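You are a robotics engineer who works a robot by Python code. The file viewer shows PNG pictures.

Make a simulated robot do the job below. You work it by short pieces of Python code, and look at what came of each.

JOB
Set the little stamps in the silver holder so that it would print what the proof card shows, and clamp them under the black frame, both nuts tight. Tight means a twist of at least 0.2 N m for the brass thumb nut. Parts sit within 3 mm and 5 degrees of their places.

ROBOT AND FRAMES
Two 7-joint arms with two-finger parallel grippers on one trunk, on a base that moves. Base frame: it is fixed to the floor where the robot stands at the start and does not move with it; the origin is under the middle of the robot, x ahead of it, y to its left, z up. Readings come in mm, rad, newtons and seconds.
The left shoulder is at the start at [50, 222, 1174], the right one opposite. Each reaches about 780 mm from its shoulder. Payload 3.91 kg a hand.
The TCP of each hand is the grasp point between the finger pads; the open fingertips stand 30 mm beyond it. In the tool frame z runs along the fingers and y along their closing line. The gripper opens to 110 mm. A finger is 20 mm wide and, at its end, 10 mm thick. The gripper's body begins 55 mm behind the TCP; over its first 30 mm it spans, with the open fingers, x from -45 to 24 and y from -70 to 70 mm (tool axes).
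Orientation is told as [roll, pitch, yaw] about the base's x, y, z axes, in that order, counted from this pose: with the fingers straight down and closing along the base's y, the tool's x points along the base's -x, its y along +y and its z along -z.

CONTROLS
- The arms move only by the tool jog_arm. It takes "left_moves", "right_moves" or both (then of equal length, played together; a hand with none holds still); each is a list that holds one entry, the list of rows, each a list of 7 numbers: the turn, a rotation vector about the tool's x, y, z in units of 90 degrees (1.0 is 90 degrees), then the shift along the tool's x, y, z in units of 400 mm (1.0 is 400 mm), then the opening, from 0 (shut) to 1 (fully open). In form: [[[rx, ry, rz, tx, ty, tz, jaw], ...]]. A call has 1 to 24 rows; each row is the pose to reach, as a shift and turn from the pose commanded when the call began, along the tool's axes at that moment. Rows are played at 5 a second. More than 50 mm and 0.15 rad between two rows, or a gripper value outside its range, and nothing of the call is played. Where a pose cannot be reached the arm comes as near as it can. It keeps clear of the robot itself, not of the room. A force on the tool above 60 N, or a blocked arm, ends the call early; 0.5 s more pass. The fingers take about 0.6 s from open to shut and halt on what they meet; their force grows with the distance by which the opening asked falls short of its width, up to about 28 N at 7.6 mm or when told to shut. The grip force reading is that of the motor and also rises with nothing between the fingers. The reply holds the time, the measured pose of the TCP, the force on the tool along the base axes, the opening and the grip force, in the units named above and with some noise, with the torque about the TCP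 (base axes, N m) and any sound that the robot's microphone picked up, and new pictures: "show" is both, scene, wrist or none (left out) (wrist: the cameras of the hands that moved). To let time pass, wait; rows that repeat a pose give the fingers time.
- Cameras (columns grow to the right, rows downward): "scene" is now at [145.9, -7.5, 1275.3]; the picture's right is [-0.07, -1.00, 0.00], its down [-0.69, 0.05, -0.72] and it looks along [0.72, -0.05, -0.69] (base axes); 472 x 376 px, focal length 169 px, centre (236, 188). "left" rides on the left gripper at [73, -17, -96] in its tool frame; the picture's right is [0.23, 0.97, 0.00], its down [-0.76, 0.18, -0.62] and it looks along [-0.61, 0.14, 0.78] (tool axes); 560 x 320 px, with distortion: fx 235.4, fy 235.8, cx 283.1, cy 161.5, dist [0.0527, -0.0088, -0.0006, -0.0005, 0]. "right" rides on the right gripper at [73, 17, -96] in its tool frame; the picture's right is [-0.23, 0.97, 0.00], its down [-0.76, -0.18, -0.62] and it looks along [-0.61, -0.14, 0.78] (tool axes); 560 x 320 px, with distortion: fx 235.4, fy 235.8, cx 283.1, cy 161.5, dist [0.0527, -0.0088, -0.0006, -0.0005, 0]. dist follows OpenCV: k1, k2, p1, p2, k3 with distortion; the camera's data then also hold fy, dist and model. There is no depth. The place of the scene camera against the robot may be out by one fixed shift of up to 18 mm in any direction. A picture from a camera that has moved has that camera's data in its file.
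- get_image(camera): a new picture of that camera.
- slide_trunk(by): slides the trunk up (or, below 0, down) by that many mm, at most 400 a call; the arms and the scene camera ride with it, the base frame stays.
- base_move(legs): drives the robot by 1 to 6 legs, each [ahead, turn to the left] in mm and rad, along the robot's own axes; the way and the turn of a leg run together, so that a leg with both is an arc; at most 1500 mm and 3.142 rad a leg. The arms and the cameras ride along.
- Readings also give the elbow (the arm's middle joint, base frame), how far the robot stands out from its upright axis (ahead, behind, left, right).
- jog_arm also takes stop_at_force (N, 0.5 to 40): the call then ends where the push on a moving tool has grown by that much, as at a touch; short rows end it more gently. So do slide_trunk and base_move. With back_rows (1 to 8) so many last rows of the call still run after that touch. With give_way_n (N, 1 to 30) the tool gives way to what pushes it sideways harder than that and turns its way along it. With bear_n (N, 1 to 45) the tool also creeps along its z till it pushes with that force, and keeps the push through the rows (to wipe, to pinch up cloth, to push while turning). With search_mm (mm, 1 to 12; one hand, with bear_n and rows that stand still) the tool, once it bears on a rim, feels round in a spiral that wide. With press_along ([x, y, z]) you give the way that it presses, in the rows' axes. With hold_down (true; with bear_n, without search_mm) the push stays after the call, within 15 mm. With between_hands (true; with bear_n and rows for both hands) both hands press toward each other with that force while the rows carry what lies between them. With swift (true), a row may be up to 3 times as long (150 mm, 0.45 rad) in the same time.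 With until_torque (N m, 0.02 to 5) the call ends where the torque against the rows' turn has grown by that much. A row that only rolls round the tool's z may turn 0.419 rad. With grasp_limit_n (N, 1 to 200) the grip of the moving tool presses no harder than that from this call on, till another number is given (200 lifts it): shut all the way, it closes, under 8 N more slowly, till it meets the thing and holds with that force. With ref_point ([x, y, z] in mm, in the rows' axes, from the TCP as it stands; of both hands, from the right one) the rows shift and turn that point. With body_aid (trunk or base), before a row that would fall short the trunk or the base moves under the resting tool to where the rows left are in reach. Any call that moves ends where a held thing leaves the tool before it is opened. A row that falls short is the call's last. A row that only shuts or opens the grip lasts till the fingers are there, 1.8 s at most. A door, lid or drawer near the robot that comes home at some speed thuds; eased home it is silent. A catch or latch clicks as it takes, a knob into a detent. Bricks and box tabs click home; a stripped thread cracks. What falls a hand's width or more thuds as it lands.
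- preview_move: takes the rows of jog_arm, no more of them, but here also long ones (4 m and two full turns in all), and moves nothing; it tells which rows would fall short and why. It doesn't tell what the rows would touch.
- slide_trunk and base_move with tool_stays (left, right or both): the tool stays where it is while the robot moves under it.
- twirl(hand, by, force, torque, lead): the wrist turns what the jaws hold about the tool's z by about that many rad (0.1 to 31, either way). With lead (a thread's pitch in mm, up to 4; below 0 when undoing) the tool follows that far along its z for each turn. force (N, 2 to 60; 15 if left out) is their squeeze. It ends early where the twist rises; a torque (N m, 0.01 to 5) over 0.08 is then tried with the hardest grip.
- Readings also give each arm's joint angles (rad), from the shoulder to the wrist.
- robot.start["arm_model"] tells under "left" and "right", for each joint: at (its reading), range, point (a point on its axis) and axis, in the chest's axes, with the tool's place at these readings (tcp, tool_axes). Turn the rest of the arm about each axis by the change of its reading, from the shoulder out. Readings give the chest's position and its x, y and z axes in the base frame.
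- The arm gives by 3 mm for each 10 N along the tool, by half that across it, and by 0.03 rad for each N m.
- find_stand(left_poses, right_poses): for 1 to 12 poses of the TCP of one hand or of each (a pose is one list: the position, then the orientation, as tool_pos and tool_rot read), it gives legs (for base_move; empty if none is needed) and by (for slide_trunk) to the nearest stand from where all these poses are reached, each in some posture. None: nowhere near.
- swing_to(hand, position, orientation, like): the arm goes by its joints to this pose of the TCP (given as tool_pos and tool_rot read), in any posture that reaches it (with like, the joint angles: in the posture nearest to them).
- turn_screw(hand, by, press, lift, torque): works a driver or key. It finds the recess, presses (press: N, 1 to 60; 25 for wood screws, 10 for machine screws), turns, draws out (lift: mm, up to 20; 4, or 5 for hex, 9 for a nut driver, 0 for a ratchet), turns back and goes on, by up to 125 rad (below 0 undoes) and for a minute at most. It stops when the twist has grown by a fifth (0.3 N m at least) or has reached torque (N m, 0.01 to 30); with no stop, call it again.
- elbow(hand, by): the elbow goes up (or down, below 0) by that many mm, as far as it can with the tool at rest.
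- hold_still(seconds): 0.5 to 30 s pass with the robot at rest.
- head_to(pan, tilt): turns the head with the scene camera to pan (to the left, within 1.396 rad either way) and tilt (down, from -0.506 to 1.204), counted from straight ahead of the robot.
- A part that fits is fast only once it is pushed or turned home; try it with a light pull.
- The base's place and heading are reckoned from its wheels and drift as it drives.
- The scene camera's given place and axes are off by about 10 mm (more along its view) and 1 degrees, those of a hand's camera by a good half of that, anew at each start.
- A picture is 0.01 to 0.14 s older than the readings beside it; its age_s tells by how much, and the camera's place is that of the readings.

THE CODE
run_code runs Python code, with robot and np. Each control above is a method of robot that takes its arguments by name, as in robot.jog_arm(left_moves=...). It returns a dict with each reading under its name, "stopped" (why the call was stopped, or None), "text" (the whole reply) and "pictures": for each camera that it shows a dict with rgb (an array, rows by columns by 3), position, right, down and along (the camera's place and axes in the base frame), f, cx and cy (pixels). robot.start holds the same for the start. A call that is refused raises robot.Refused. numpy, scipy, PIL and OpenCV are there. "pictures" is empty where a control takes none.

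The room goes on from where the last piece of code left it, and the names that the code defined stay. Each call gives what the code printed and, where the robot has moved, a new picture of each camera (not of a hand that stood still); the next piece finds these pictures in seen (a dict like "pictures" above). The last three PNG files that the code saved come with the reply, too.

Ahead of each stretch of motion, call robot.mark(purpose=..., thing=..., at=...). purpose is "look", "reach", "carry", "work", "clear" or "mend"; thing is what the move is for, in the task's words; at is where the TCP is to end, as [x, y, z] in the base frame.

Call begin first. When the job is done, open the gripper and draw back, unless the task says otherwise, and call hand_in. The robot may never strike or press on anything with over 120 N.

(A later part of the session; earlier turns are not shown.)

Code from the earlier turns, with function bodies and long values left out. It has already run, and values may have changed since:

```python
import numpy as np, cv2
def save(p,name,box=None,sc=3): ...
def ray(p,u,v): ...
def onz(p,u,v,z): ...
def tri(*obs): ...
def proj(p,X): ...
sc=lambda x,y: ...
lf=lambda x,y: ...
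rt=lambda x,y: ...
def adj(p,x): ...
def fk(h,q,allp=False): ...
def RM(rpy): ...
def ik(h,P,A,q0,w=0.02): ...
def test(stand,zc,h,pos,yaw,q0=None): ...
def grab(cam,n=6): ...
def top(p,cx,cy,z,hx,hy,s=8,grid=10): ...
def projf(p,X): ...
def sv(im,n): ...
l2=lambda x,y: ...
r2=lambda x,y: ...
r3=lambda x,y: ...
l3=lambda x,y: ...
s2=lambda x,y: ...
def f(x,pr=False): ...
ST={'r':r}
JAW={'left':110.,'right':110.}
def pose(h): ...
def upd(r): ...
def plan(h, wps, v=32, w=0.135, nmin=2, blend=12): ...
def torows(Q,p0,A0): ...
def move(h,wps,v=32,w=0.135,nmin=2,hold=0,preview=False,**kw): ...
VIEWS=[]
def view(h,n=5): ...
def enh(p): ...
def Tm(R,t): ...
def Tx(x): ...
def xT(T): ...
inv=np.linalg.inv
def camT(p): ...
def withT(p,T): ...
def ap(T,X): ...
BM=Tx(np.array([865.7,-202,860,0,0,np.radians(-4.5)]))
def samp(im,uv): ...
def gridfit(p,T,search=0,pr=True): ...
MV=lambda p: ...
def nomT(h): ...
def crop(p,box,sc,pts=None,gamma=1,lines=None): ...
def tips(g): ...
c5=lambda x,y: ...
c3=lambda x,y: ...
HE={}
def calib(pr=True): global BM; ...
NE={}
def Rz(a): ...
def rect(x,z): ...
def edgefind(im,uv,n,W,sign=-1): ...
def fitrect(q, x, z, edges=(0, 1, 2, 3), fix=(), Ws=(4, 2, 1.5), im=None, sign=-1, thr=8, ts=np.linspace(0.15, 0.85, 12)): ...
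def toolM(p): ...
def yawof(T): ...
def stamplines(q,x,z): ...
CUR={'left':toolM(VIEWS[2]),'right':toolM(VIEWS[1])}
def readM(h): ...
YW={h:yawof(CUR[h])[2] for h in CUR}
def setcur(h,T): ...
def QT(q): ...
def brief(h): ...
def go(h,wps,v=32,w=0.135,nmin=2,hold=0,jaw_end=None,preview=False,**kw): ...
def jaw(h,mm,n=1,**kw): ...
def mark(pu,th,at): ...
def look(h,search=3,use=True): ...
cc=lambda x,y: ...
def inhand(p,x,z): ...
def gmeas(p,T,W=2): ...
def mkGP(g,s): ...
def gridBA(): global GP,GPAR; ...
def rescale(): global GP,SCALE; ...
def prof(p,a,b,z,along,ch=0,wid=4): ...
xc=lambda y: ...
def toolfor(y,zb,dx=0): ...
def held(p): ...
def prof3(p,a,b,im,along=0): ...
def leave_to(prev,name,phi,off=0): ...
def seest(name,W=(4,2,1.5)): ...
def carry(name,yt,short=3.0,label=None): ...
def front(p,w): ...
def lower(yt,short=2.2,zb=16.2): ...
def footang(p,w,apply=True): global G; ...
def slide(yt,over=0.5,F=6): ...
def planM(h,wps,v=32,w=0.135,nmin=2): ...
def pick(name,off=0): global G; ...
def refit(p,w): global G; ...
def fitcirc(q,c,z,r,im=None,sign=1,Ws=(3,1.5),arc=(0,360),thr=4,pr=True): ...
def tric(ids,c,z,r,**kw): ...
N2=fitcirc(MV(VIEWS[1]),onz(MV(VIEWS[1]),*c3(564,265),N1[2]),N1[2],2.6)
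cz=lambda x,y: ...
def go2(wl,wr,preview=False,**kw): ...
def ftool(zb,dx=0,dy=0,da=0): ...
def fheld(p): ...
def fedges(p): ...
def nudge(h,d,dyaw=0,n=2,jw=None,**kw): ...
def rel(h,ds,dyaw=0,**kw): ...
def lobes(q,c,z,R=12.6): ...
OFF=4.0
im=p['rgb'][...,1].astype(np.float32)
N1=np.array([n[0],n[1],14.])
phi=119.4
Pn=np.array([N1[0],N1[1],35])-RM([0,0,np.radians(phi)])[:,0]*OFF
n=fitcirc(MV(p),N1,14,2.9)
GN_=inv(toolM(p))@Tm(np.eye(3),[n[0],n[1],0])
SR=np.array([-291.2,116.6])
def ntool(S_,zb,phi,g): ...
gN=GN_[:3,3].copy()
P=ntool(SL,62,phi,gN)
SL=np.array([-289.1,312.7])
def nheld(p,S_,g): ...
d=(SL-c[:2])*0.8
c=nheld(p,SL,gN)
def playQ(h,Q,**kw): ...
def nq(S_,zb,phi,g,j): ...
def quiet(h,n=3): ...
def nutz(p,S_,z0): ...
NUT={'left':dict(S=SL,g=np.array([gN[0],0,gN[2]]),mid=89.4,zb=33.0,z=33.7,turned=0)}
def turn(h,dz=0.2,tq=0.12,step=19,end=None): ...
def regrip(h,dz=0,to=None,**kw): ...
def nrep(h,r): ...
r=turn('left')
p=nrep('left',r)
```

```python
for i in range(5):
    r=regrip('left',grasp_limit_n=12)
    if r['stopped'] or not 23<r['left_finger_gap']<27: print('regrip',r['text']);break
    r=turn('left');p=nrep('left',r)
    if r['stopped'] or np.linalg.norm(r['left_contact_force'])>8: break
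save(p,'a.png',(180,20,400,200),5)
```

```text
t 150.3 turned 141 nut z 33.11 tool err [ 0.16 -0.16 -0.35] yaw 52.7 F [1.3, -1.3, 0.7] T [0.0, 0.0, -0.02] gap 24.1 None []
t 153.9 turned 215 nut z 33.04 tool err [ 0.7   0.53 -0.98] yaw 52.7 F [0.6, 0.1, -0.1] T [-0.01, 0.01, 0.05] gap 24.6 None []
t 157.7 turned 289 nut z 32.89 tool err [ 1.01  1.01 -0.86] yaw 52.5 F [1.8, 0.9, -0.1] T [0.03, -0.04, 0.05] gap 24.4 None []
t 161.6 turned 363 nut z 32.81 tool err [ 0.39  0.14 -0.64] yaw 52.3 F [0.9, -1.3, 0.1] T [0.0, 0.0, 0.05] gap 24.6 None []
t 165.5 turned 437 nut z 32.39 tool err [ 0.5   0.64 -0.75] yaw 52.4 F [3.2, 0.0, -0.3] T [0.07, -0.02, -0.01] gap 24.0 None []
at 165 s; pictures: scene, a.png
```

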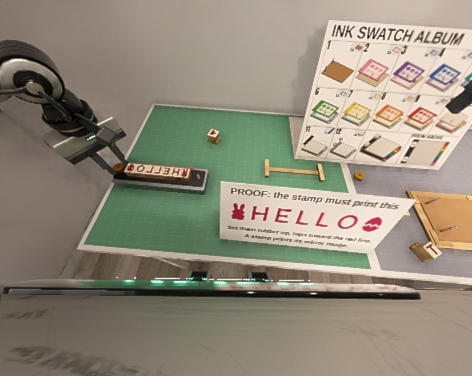

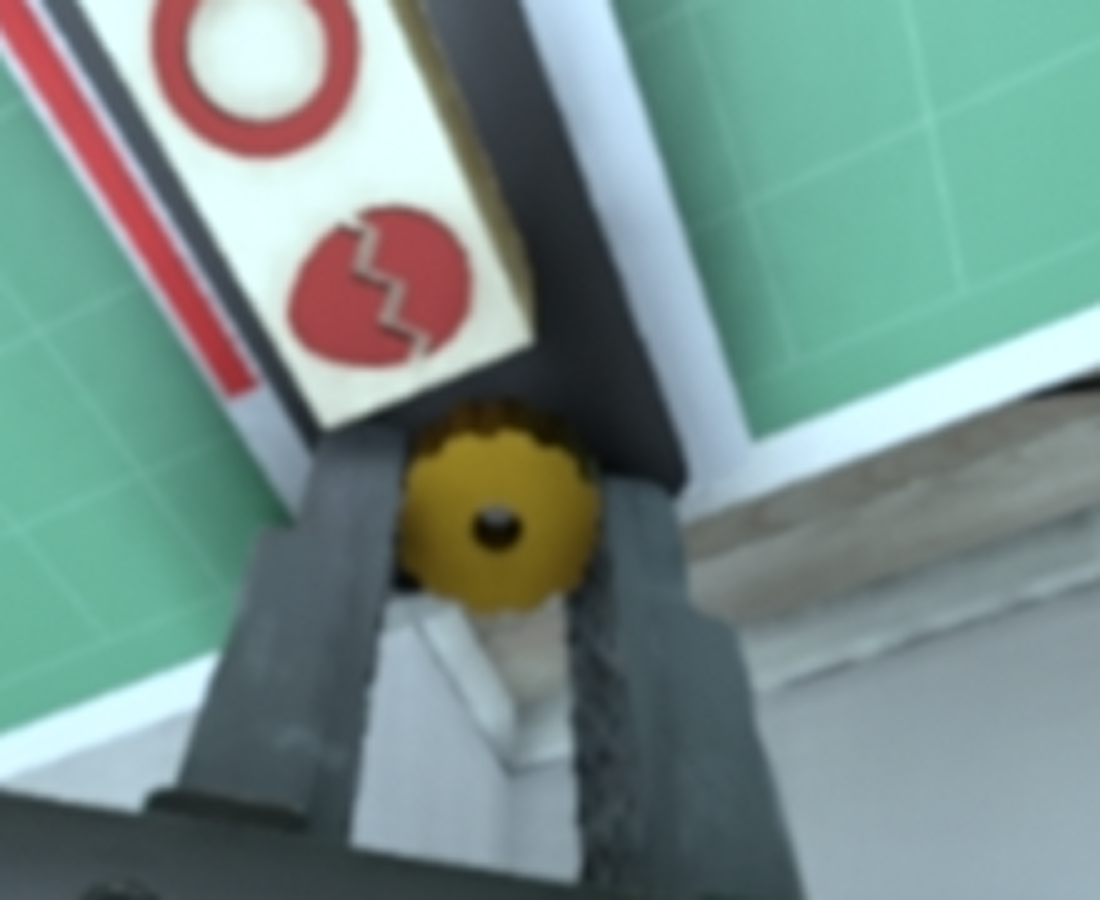

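```python
def hcheck(p,ys):
    out=[]
    for y in ys:
        a=[e for e in prof(p,(xc(y)+36,y),(xc(y)+29,y),23,0,0,2) if e[1]>12];b=[e for e in prof(p,(xc(y)-29,y),(xc(y)-36,y),23,0,0,2) if e[1]<-12]
        out.append((y,[round(e[0]-xc(y),1) for e in a+b]))
    return out
print(r['robot x, y, heading'],r['chest position'],hcheck(p,(275,300)),readM('left')[:3,3]-toolM(p)[:3,3])
def drift(h,r,p):
    if r['stopped']: return
    F=BM[:3,:3].T@np.array(r[h+'_contact_force']);d=toolM(p)[:3,3]-F*[.15,.15,.3]-CUR[h][:3,3]
    CUR[h][:3,3]+=0.5*np.clip(d,-1.5,1.5)
def run(h,n,ys,**kw):
    for i in range(n):
        r=regrip(h)
        if r['stopped'] or not 23<r[h+'_finger_gap']<27: print('regrip',r['text']);break
        r=turn(h,**kw);p=nrep(h,r);drift(h,r,p)
        if r['stopped'] or np.linalg.norm(r[h+'_contact_force'])>8 or abs(r[h+'_torque'][2])>0.13: break
    p=NUT[h]['p'];print(r['robot x, y, heading'],hcheck(p,ys),readM(h)[:3,3]-toolM(p)[:3,3]);save(p,'a.png',(170,20,400,200),5);return r
drift('left',r,p)
r=run('left',7,(275,300))
```

```text
[240.0, -142.1, -0.014] [242.4, -141.4, 1177.8] [(275, [32.4, -32.2]), (300, [32.5, -32.2])] [ 0.11  0.16 -0.13]
t 169.1 turned 511 nut z 32.16 tool err [ 0.13 -0.25  0.26] yaw 52.4 F [-1.5, 0.0, 1.5] T [0.05, 0.01, 0.03] gap 24.9 None []
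t 172.8 turned 585 nut z 31.88 tool err [ 0.23  0.1  -0.18] yaw 52.4 F [1.4, -0.4, 0.4] T [0.04, -0.03, 0.06] gap 24.5 None []
t 176.5 turned 659 nut z 31.31 tool err [ 0.    0.22 -0.35] yaw 52.3 F [1.0, 0.4, 0.5] T [0.06, -0.05, 0.04] gap 24.5 None []
t 180.4 turned 733 nut z 31.49 tool err [0.18 0.11 0.72] yaw 52.4 F [1.6, 0.8, 1.8] T [0.08, -0.02, 0.0] gap 24.4 None []
t 184.4 turned 807 nut z 31.30 tool err [0.33 0.38 0.45] yaw 52.5 F [2.3, 2.6, 1.4] T [0.08, 0.02, 0.01] gap 24.6 None []
t 188.3 turned 881 nut z 30.88 tool err [0.12 0.22 0.19] yaw 52.4 F [-0.1, 2.2, 1.6] T [-0.01, -0.08, -0.04] gap 24.4 None []
t 192.0 turned 955 nut z 30.40 tool err [-0.51 -0.41 -0.11] yaw 52.4 F [0.8, 3.5, -0.2] T [0.07, 0.0, 0.0] gap 24.3 None []
[240.0, -142.1, -0.014] [(275, [31.9, -32.7]), (300, [31.8, -32.7])] [ 1.25  0.71 -0.18]
at 192 s; pictures: scene, a.png
```

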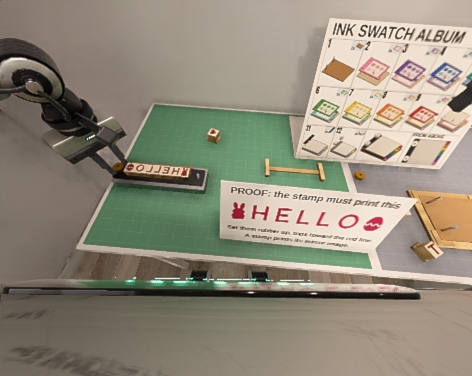

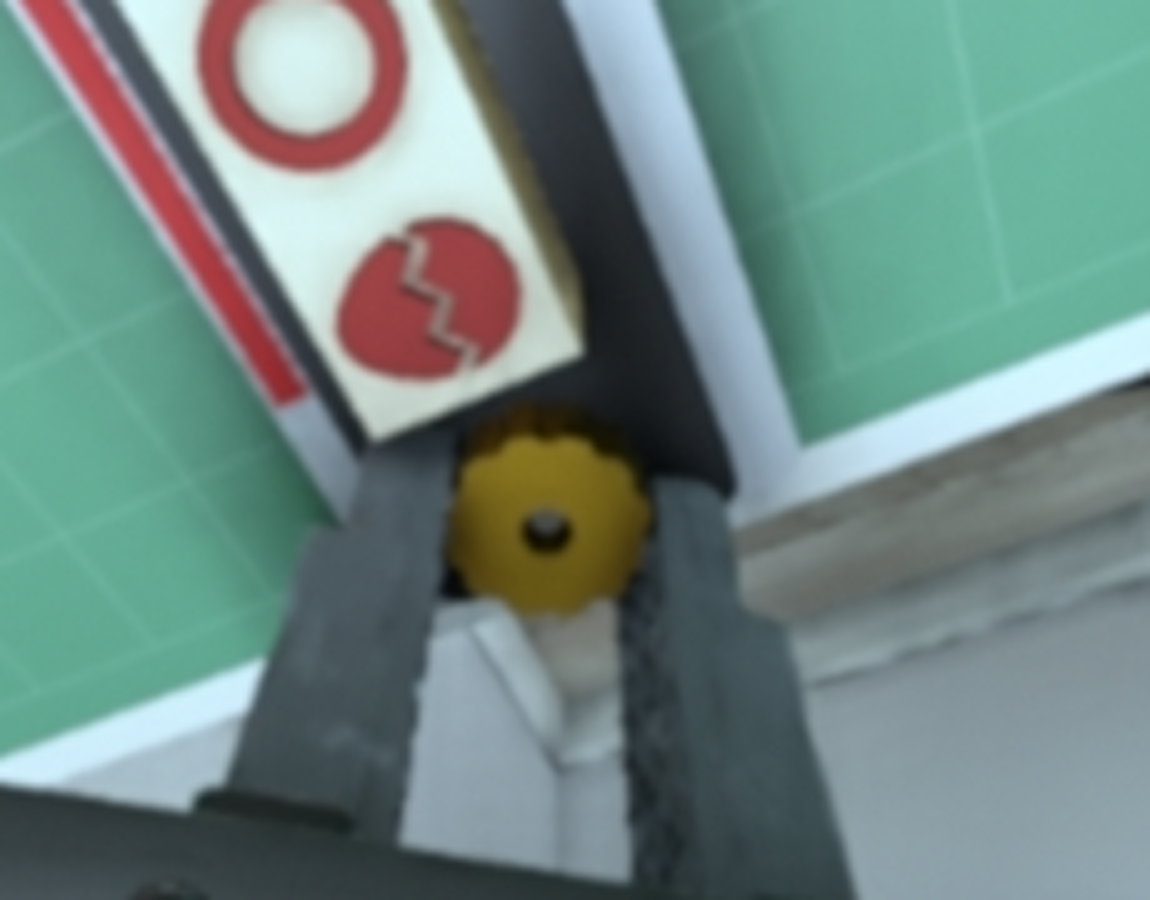

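```python
def hpose(p,side):
    ys=(270,285,298) if side=='left' else (131,145,160)
    v=[np.mean(e) for y,e in hcheck(p,ys) if len(e)==2];dx=np.mean(v)
    im=p['rgb'].astype(np.float32);y0=292.15 if side=='left' else 136.55
    e=prof3(p,[xc(y0)+dx+28.4,y0-6,23],[xc(y0)+dx+28.4,y0+6,23],im[...,0]-im[...,1],1);dy=max(e,key=lambda a:abs(a[1]))[0]-y0
    return np.array([dx,dy])
d=hpose(NUT['left']['p'],'left');print(d,hpose(VIEWS[55],'left'));NUT['left']['S']=SL+d
def run(h,n,**kw):
    for i in range(n):
        r=regrip(h)
        if r['stopped'] or not 23<r[h+'_finger_gap']<27: print('regrip',r['text']);break
        r=turn(h,**kw);p=nrep(h,r);drift(h,r,p)
        d=hpose(p,h);print('   holder',d);NUT[h]['S']=(SL if h=='left' else SR)+d
        if r['stopped'] or np.linalg.norm(r[h+'_contact_force'])>8 or abs(r[h+'_torque'][2])>0.12: break
    save(NUT[h]['p'],'a.png',(170,20,400,200),5);return r
r=run('left',7,step=13)
```

```text
[-0.43  0.38] [-0.15  0.13]
Traceback (most recent call last):
  File "code60", line 17, in <module>
    r=run('left',7,step=13)
  File "code60", line 11, in run
    r=regrip(h)
  File "code57", line 21, in regrip
    return playQ(h,Q,**kw)
  File "code57", line 3, in playQ
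    T=CUR[h];r=robot.jog_arm(**{h+'_moves':[torows(np.array(Q),T[:3,3],T[:3,:3])]},**kw);ST['r']=r
               ~~~~~~~~~~~~~^^^^^^^^^^^^^^^^^^^^^^^^^^^^^^^^^^^^^^^^^^^^^^^^^^^^^^^^^^^^
Refused: row 2 steps farther than a row can; nothing moved
at 192 s; pictures: scene
```

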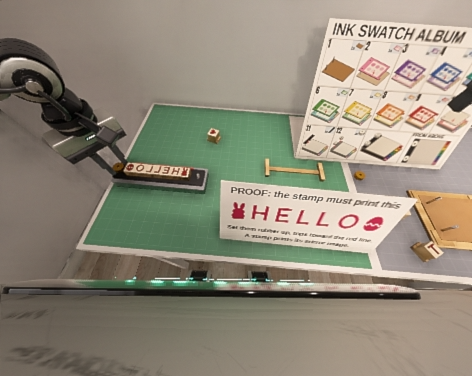

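```python
def arc(h,b,j,step):
    N=NUT[h];a=YW[h];n=max(1,int(np.ceil(abs(a-b)/step)));c0=ap(CUR[h],N['g']);c1=np.r_[N['S'],N['zb']];rp=np.radians(yawof(CUR[h])[:2]);Q=[]
    for k in range(1,n+1):
        c=c0+(c1-c0)*k/n;ph=a+(b-a)*k/n;e=rp*(1-k/n);Q.append(np.r_[c-RM([*e,np.radians(ph)])@N['g'],ph,j,e])
    return Q
def turn(h,dz=0.2,tq=0.12,step=16,end=None,**kw):
    N=NUT[h];a=YW[h];N['zb']-=dz
    r=playQ(h,arc(h,N['mid']-37 if end is None else end,0,step),until_torque=tq,**kw)
    N['turned']+=a-YW[h];return r
def regrip(h,to=None,**kw):
    N=NUT[h];T=CUR[h];Q=arc(h,N['mid']+37 if to is None else to,34,16);q=Q[-1].copy();q[4]=0
    return playQ(h,[np.r_[T[:3,3],YW[h],34,np.radians(yawof(T)[:2])]]+Q+[Q[-1],q],**kw)
r=run('left',7,step=13)
```

```text
t 196.2 turned 1029 nut z 30.19 tool err [1.   0.62 0.71] yaw 52.3 F [3.3, 0.6, 0.2] T [-0.02, -0.13, 0.04] gap 24.7 None []
   holder [-0.25  0.38]
t 200.6 turned 1103 nut z 29.61 tool err [0.21 0.26 0.01] yaw 52.4 F [2.2, -0.3, 0.3] T [0.01, -0.01, 0.05] gap 24.2 None []
   holder [-0.5   0.48]
t 204.8 turned 1177 nut z 29.54 tool err [ 0.63  0.31 -0.09] yaw 52.3 F [1.3, -0.6, -0.6] T [-0.05, -0.14, 0.01] gap 24.7 None []
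   holder [-0.5   0.58]
t 209.1 turned 1251 nut z 28.98 tool err [ 0.48  0.27 -0.26] yaw 52.5 F [4.1, 1.6, -0.2] T [0.08, 0.03, 0.04] gap 24.2 None []
   holder [-0.58  0.38]
t 213.6 turned 1325 nut z 28.95 tool err [ 0.03 -0.11  0.48] yaw 52.3 F [3.7, 1.8, -0.5] T [-0.04, -0.12, 0.03] gap 25.0 None []
   holder [-0.72  0.38]
t 217.8 turned 1399 nut z 28.71 tool err [0.37 0.24 0.03] yaw 52.4 F [3.3, 0.2, 0.8] T [0.0, -0.03, -0.01] gap 24.1 None []
   holder [-0.78  0.33]
t 222.2 turned 1473 nut z 28.50 tool err [0.37 0.44 0.02] yaw 52.5 F [3.0, -0.9, 0.0] T [-0.01, 0.03, 0.01] gap 24.6 None []
   holder [-0.88  0.48]
at 222 s; pictures: scene, a.png
```

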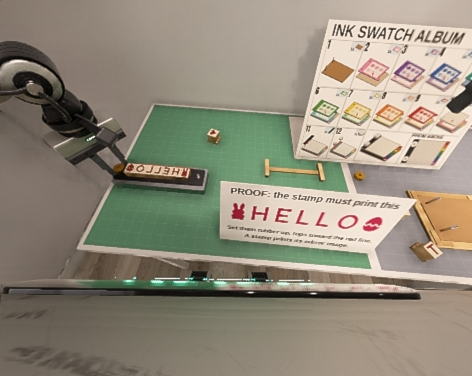

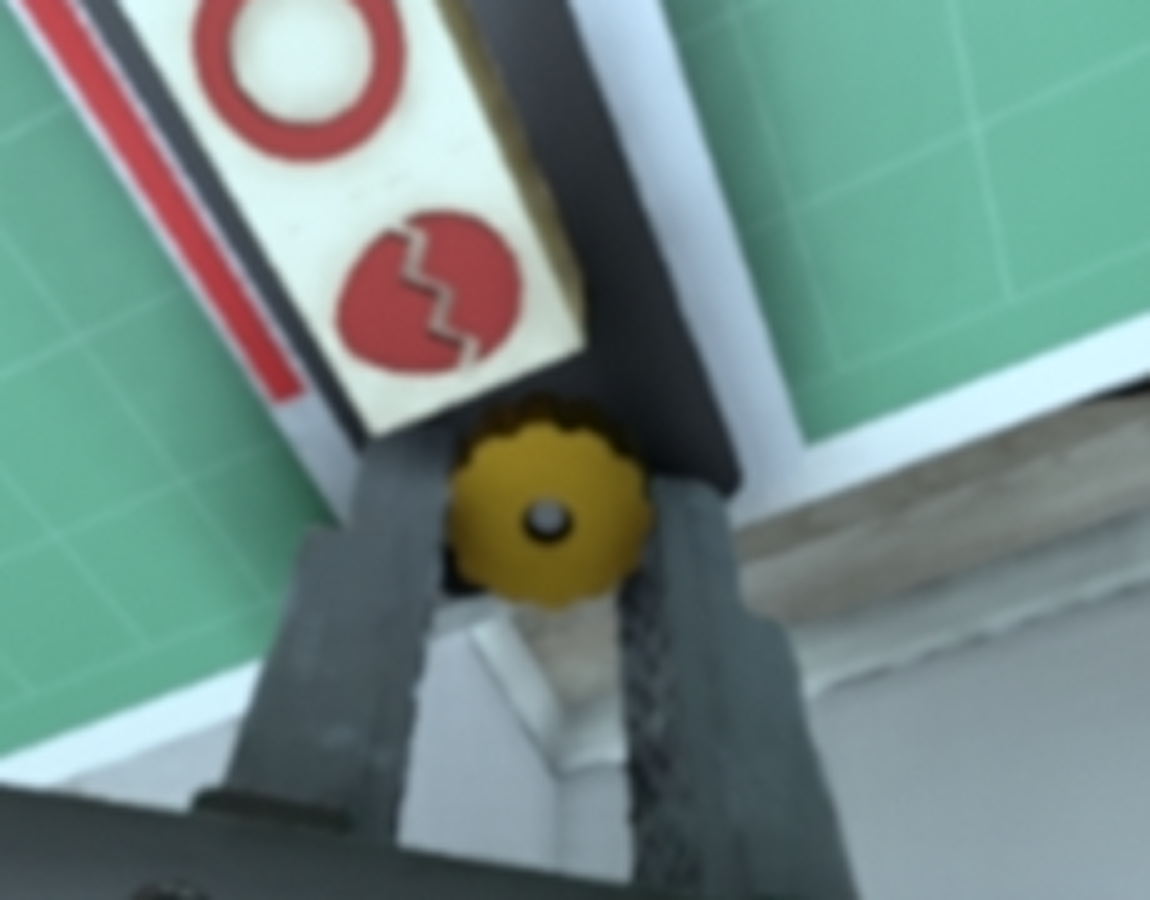

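```python
SL=SL+[0.45,0];NUT['left']['S']=NUT['left']['S']+[0.45,0]
r=run('left',5,step=11,dz=0.15)
```

```text
t 227.4 turned 1547 nut z 27.58 tool err [-0.02  0.31 -0.34] yaw 52.5 F [2.9, 3.5, -0.6] T [0.02, -0.13, 0.09] gap 24.4 None []
   holder [-1.08  0.38]
t 231.8 turned 1580 nut z 28.45 tool err [-0.63 -0.29 -1.02] yaw 94.0 F [0.6, -0.4, -0.2] T [-0.02, -0.01, -0.08] gap 24.0 stopped in row 4 (left hand): the torque grew by the amount asked; the commanded pose is now the measured one []
   holder [-1.23  0.13]
at 232 s; pictures: scene, left, a.png
```

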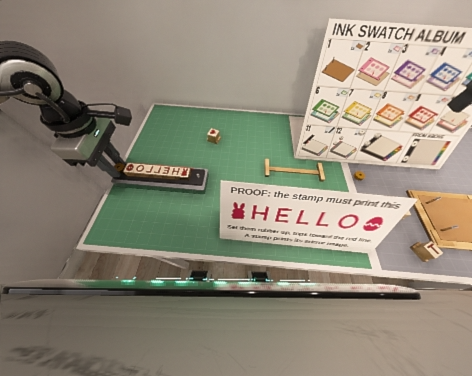

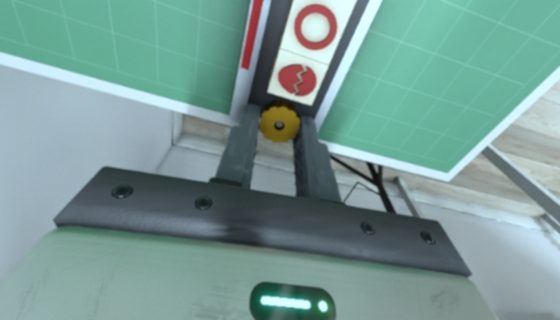

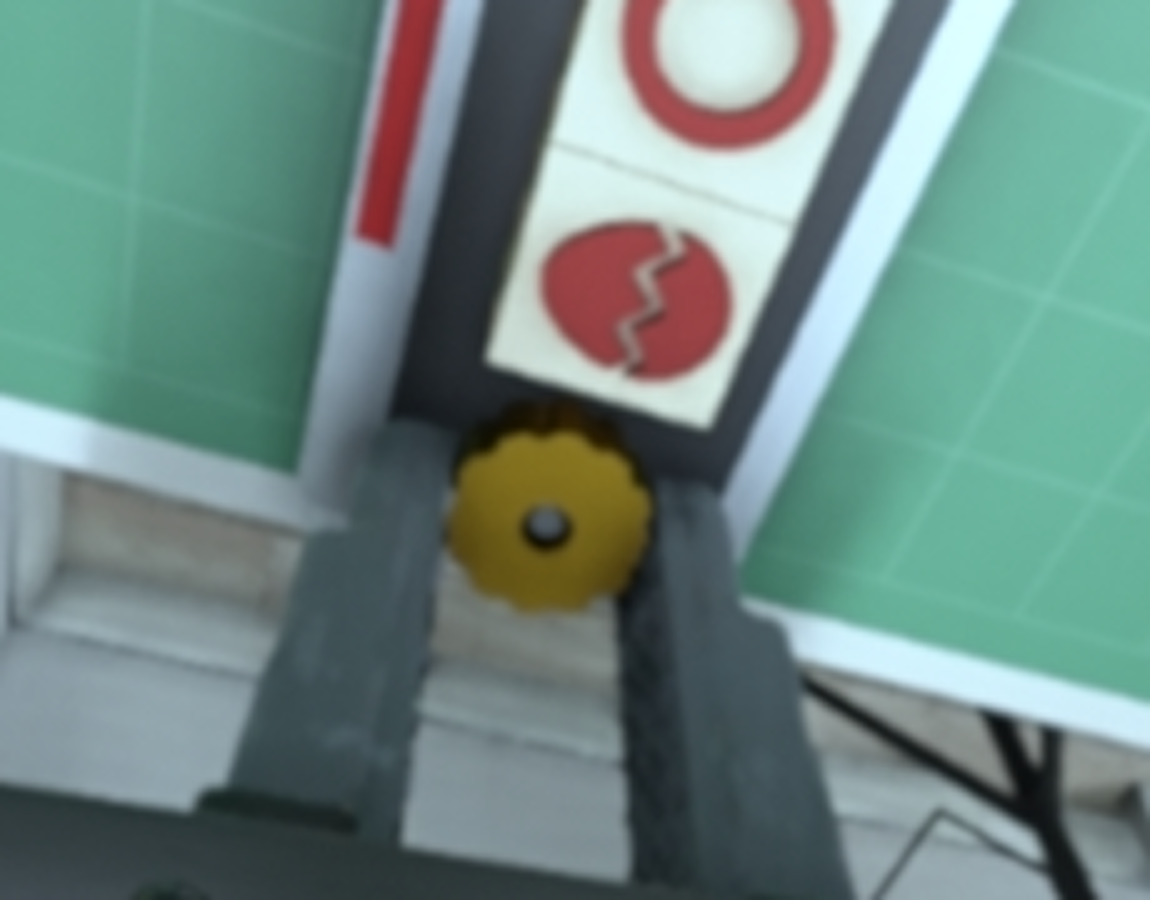

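```python
pr=grab('right');pr['M']=VIEWS[43]['M']
n2=tric([1,43],N2,14,2.9);fitcirc(MV(pr),N2,14,2.9)
k,ph=lobes(MV(VIEWS[43]),fitcirc(MV(VIEWS[43]),N2,14,2.9),14);lobes(MV(VIEWS[1]),fitcirc(MV(VIEWS[1]),N2,14,2.9),14)
phi2=ph+15+90;phi2+=30*round((-15-phi2)/30);print(phi2)
print(CUR['right'][:3,3],readM('right')[:3,3])
N2=np.array([-231.6,-314.5,14]);Pn2=np.array([N2[0],N2[1],34.5])-RM([0,0,np.radians(phi2)])[:,0]*4.5
c=CUR['left'][:3,3].copy()
wl=[([c[0],c[1],86],YW['left'],36,12),([c[0],c[1]+45,100],120,38)]
wr=[([Pn2[0]-6,Pn2[1],130],phi2,44),([Pn2[0],Pn2[1],66],phi2,44,20)]
go2(wl,wr,preview=True)
T=CUR['right'];Qr=np.array([np.r_[a,b,30,0,0] for a,b in [(Pn2,phi2),(Pn2+[-10,10,70],phi2),([-245,-100,115],-53),([-255,60,115],-53),([-291,112,100],-53),([-291,112,62],-53),([-291,112,62],-90),([-291,112,62],-128)]])
Tl=CUR['left'];Ql=np.array([np.r_[c[0],c[1]+45,100,120,38,0,0]]*len(Qr))
print(robot.preview_move(right_moves=[torows(Qr,T[:3,3],T[:3,:3])],left_moves=[torows(Ql,Tl[:3,3],Tl[:3,:3])])['text'])
```

```text
circ [-231.69 -314.25    2.6 ] 36 0.03
circ [-231.63 -314.71    2.66] 36 0.04
-> [-231.38 -314.7    13.07] [0.01 0.01]
circ [-231.63 -314.62    2.64] 36 0.04
circ [-231.63 -314.71    2.66] 36 0.04
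lobes 12 phase -12.1 amp 5.4
circ [-231.69 -314.25    2.6 ] 36 0.03
lobes 12 phase -12.1 amp 3.7
-27.055262732892032
[-254.71 -336.12  260.74] [-255.75 -335.74  259.85]
10 every row is in reach
every row is in reach
at 232 s; pictures: scene
```

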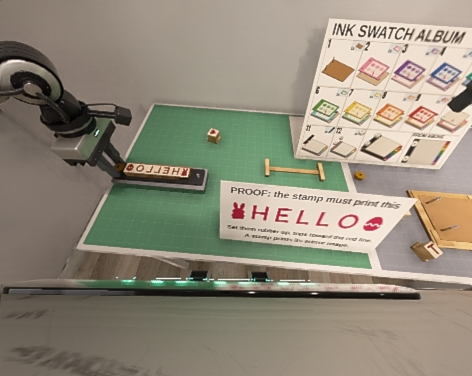

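```python
phi2=2.9;Pn2=np.array([N2[0],N2[1],34.5])-RM([0,0,np.radians(phi2)])[:,0]*4.5
wr=[([Pn2[0]-6,Pn2[1],130],phi2,44),([Pn2[0],Pn2[1],66],phi2,44,20)]
mark('clear','brass thumb nut',[c[0],c[1]+45,100]);jaw('left',36)
mark('reach','second brass thumb nut',Pn2)
go2(wl,wr)
pr=look('right',3,use=False);save(pr,'a.png')
n=fitcirc(MV(pr),N2,14,2.9,Ws=(4,2))
p=look('left',3,use=False);save(p,'b.png')
```

```text
t 232.3 left readM [-289.84  317.63   64.53] [ 0.23 -0.06 94.11] F [0.1, -0.2, 0.3] T [0.01, -0.03, 0.03] gap 35.9 0.0 q [1.691, 1.197, -1.941, 2.114, -1.663, 1.332, -0.644] chest [241.2, -141.1, 1174.6] stop None {'left_mean force': [-0.43, 0.01, -0.04], 'right_mean force': [0.17, -0.07, -0.13], "left joints allow a turn about the tool's z of": [2.269, -3.665]}
t 234.6 left readM [-289.43  363.19   99.13] [  0.23   0.17 120.  ] F [-0.2, 0.0, 0.6] T [0.01, 0.02, 0.03] gap 35.9 0.2 q [1.747, 1.33, -1.866, 2.075, -1.588, 1.442, -0.37] chest [241.2, -141.1, 1174.6] stop None {"left joints allow a turn about the tool's z of": [2.618, -3.316], "right joints allow a turn about the tool's z of": [5.411, -0.524]}
t 234.6 right readM [-225.2  -315.11   65.75] [ 0.23 -0.12  3.12] F [1.1, -0.4, 0.1] T [0.02, -0.01, -0.02] gap 44.3 0.0 q [1.319, 1.314, -1.491, 1.939, -1.688, 1.438, -2.503] chest [241.2, -141.1, 1174.6] stop None {"left joints allow a turn about the tool's z of": [2.618, -3.316], "right joints allow a turn about the tool's z of": [5.411, -0.524]}
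grid n 103 / 103 med 0.066 sd [0.39 0.78 0.59 0.25 0.16 0.1 ]
view 56 vis [-225.94 -314.34   64.91] [ 0.1  -0.14  2.99] | cam [-225.54 -314.13   64.43] [ 0.19 -0.15  2.99] | cmd [-227.11 -314.27   66.  ] [0.  0.  2.9]
circ [-231.49 -314.1     3.06] 36 0.04
grid n 232 / 232 med 0.043 sd [0.35 0.61 0.46 0.14 0.09 0.08]
view 57 vis [-290.03  362.39   99.5 ] [  0.24   0.13 120.  ] | cam [-291.5   362.04   98.78] [  0.23   0.26 120.03] | cmd [-290.48  362.34  100.  ] [  0.   0. 120.]
at 235 s; pictures: scene, right, left, a.png, b.png
```

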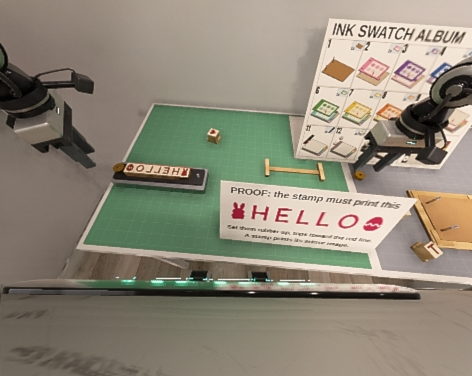

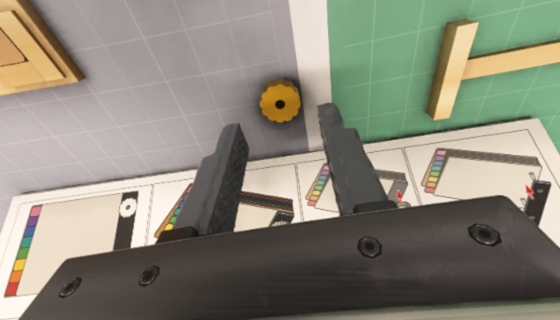

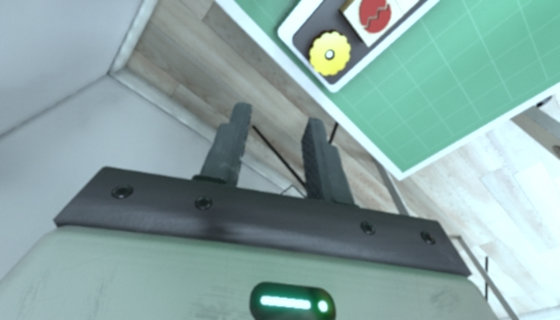

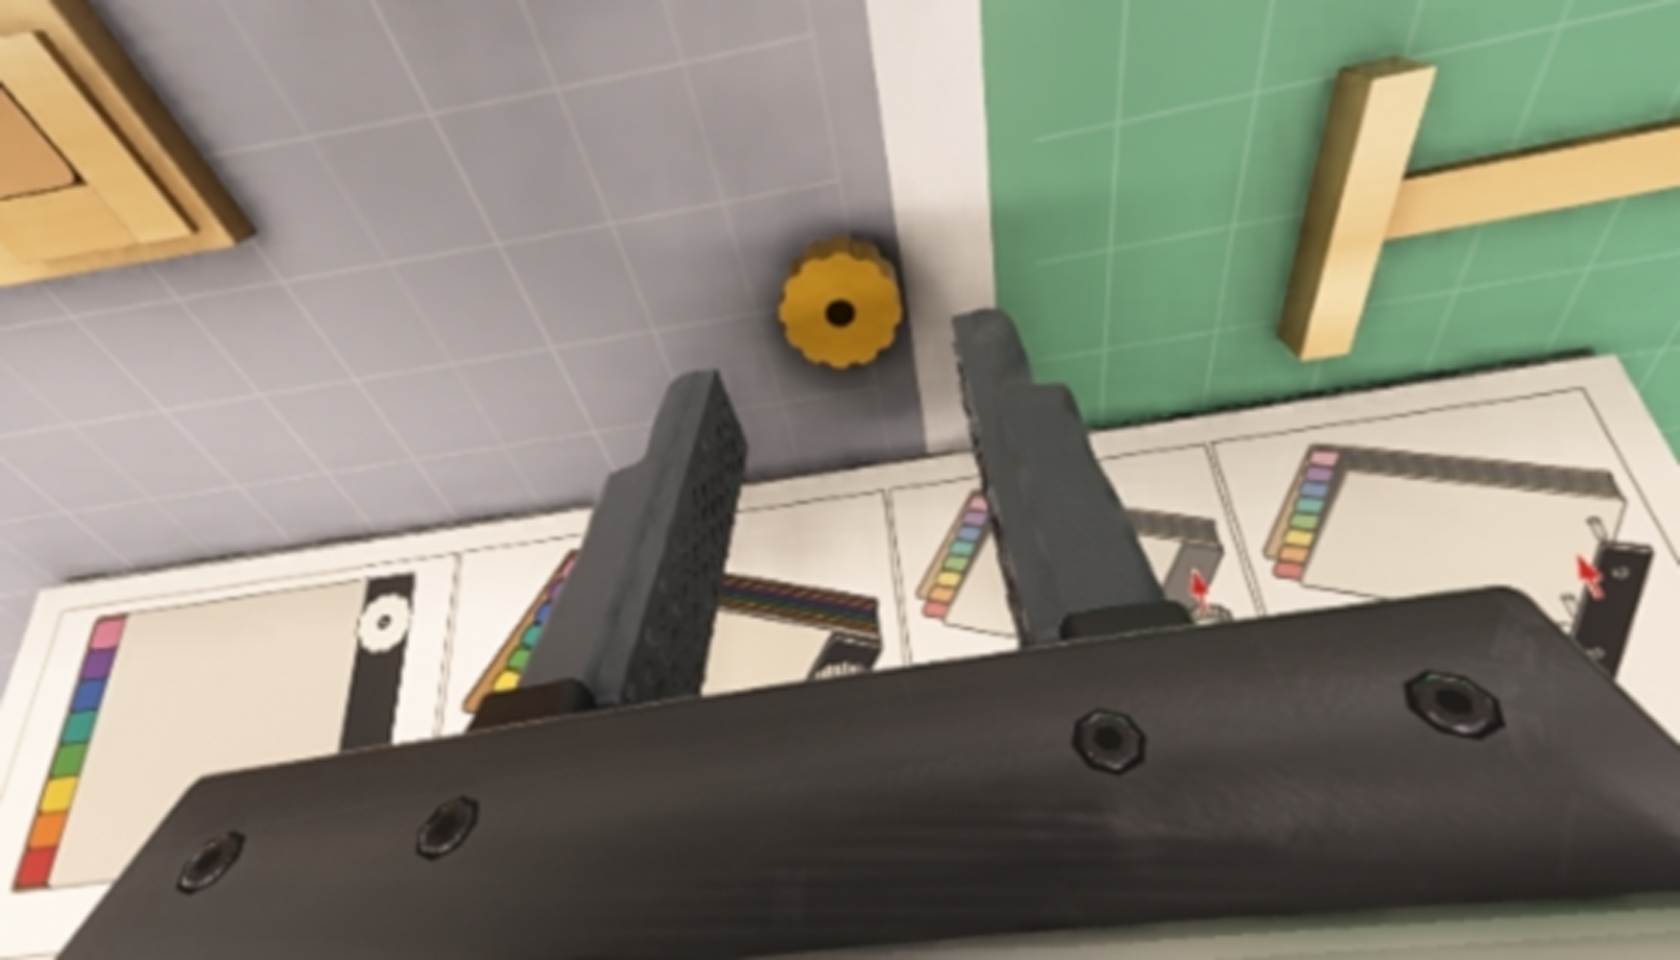

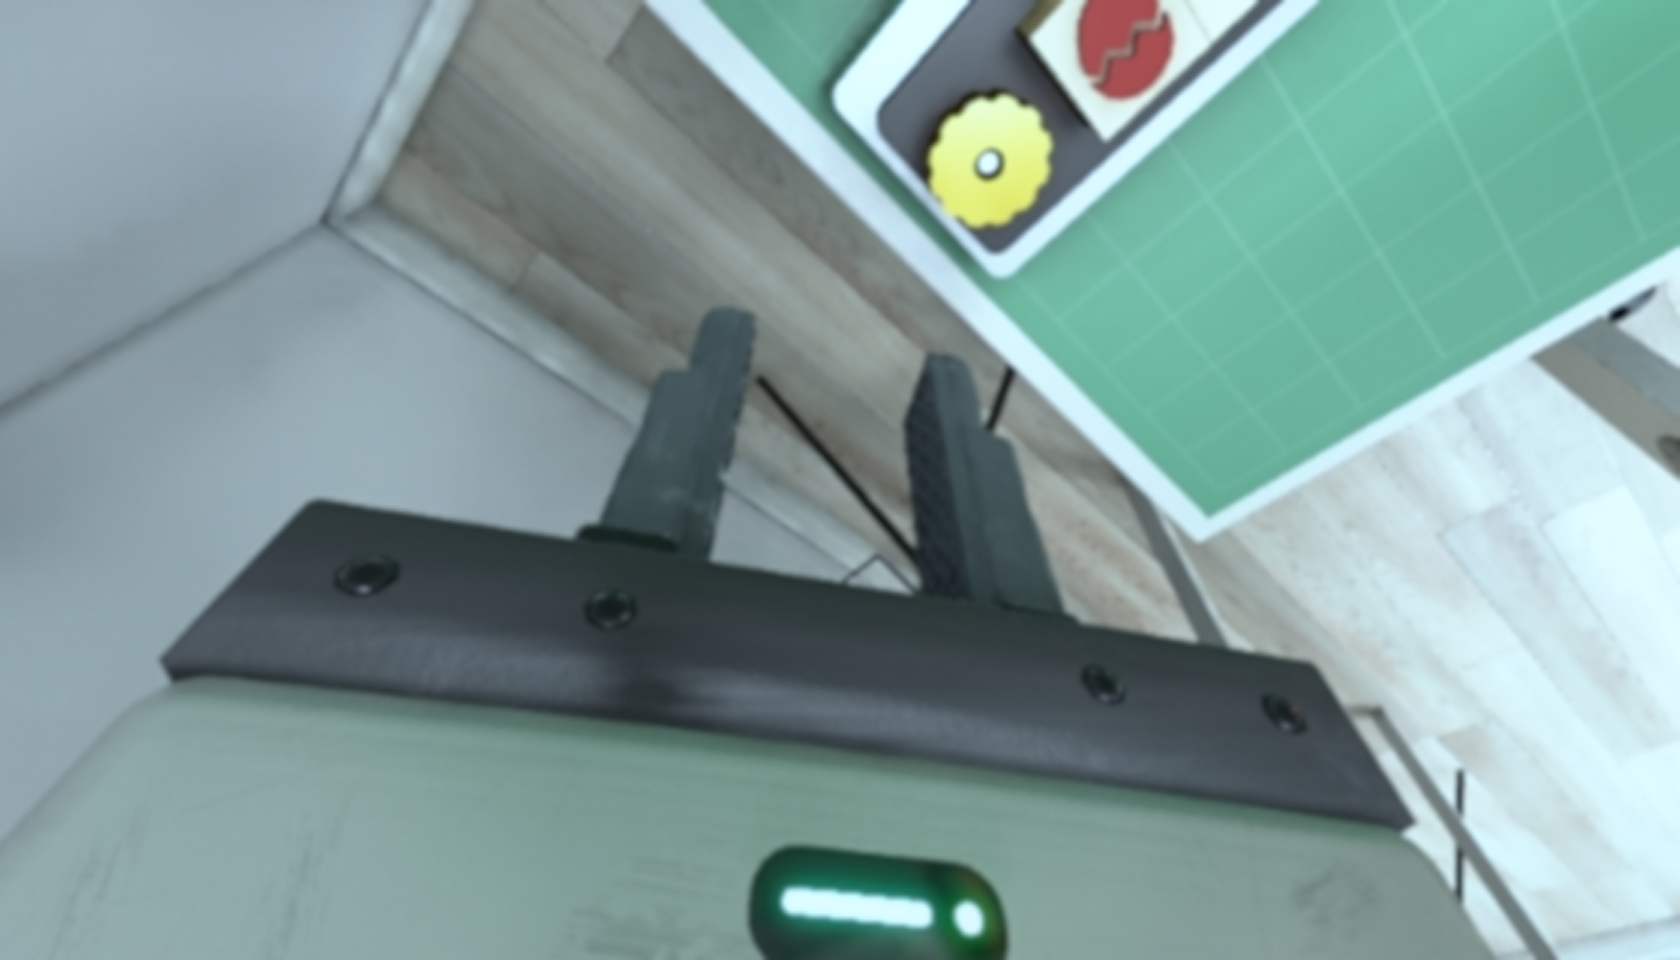

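```python
setcur('right',toolM(pr));N2=np.array([n[0],n[1],14.])
Pn2=np.array([N2[0],N2[1],34.5])-RM([0,0,np.radians(phi2)])[:,0]*4.6
r=go('right',[(Pn2,phi2,38)],v=12,stop_at_force=6);assert not r['stopped']
r=jaw('right',0,grasp_limit_n=20)
pr=look('right');n=fitcirc(MV(pr),N2,14,2.9);save(pr,'b.png',(200,50,360,180),6)
gR=ap(inv(toolM(pr)),[n[0],n[1],0]);print(gR);assert 23<r['right_finger_gap']<27
c=CUR['right'][:3,3].copy();phiR=-58;P=ntool(SR,62,phiR,gR)
mark('carry','second brass thumb nut',ntool(SR,34,phiR,gR))
go('right',[([c[0]-2,c[1],66],phi2,0,18),([c[0]-12,c[1]+25,108],phi2-3,0),([-245,-100,115],-40,0),([-258,60,112],phiR,0),(P+[-5,-8,0],phiR,0,16)])
pr=look('right',4.5);save(pr,'a.png')
sv(top(MV(pr),SR[0],SR[1]+15,41.5,35,50,14,5),'c.png')
print(hcheck(pr,(110,131,145,160,175)),hpose(pr,'right'))
```

```text
t 236.4 right readM [-227.94 -314.62   35.65] [-0.23 -0.12  3.01] F [0.1, 0.8, -0.1] T [0.02, 0.0, -0.03] gap 38.2 0.0 q [1.309, 1.297, -1.578, 1.922, -1.735, 1.354, -2.487] chest [241.2, -141.0, 1174.9] stop None {"right joints allow a turn about the tool's z of": [5.411, -0.524]}
t 237.1 right readM [-227.84 -314.61   35.55] [-0.23 -0.12  3.01] F [-0.6, -0.1, -0.9] T [-0.03, 0.0, 0.0] gap 24.5 18.3 q [1.309, 1.295, -1.578, 1.922, -1.735, 1.354, -2.487] chest [241.2, -141.1, 1174.9] stop None {'left_mean force': [0.07, 0.13, 0.13], 'right_mean force': [-0.04, 0.33, -0.26], "right joints allow a turn about the tool's z of": [5.411, -0.524]}
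grid n 93 / 93 med 0.057 sd [0.28 0.46 0.45 0.16 0.14 0.1 ]
view 58 vis [-227.68 -313.66   35.25] [-0.39 -0.17  2.93] | cam [-228.3  -314.08   35.6 ] [-0.36 -0.    3.05] | cmd [-226.9  -313.87   34.5 ] [0.  0.  2.9]
circ [-231.6 -314.1    3.1] 36 0.03
[ 4.03  0.   35.24]
t 241.5 right readM [-292.49  105.75   99.34] [  0.17   0.23 -58.13] F [-0.5, 0.1, -0.4] T [0.03, -0.02, 0.01] gap 24.5 17.8 q [1.443, 0.052, -1.534, 1.703, -1.695, 1.611, -0.417] chest [242.6, -141.4, 1174.1] stop None {"right joints allow a turn about the tool's z of": [3.491, -2.443]}
grid n 795 / 804 med 0.077 sd [0.11 0.13 0.05 0.04 0.02 0.01]
view 59 vis [-292.93  106.19   98.59] [  0.15   0.38 -58.16] | cam [-293.54  105.92   98.39] [  0.21   0.27 -58.18] | cmd [-294.07  105.18   97.24] [  0.   0. -58.]
[(110, [31.9, -32.4]), (131, [31.9, -32.5]), (145, [31.7, -32.6]), (160, [31.7, -33.4]), (175, [31.6, 29.3])] [-0.53  0.18]
at 242 s; pictures: scene, right, b.png, a.png, c.png
```

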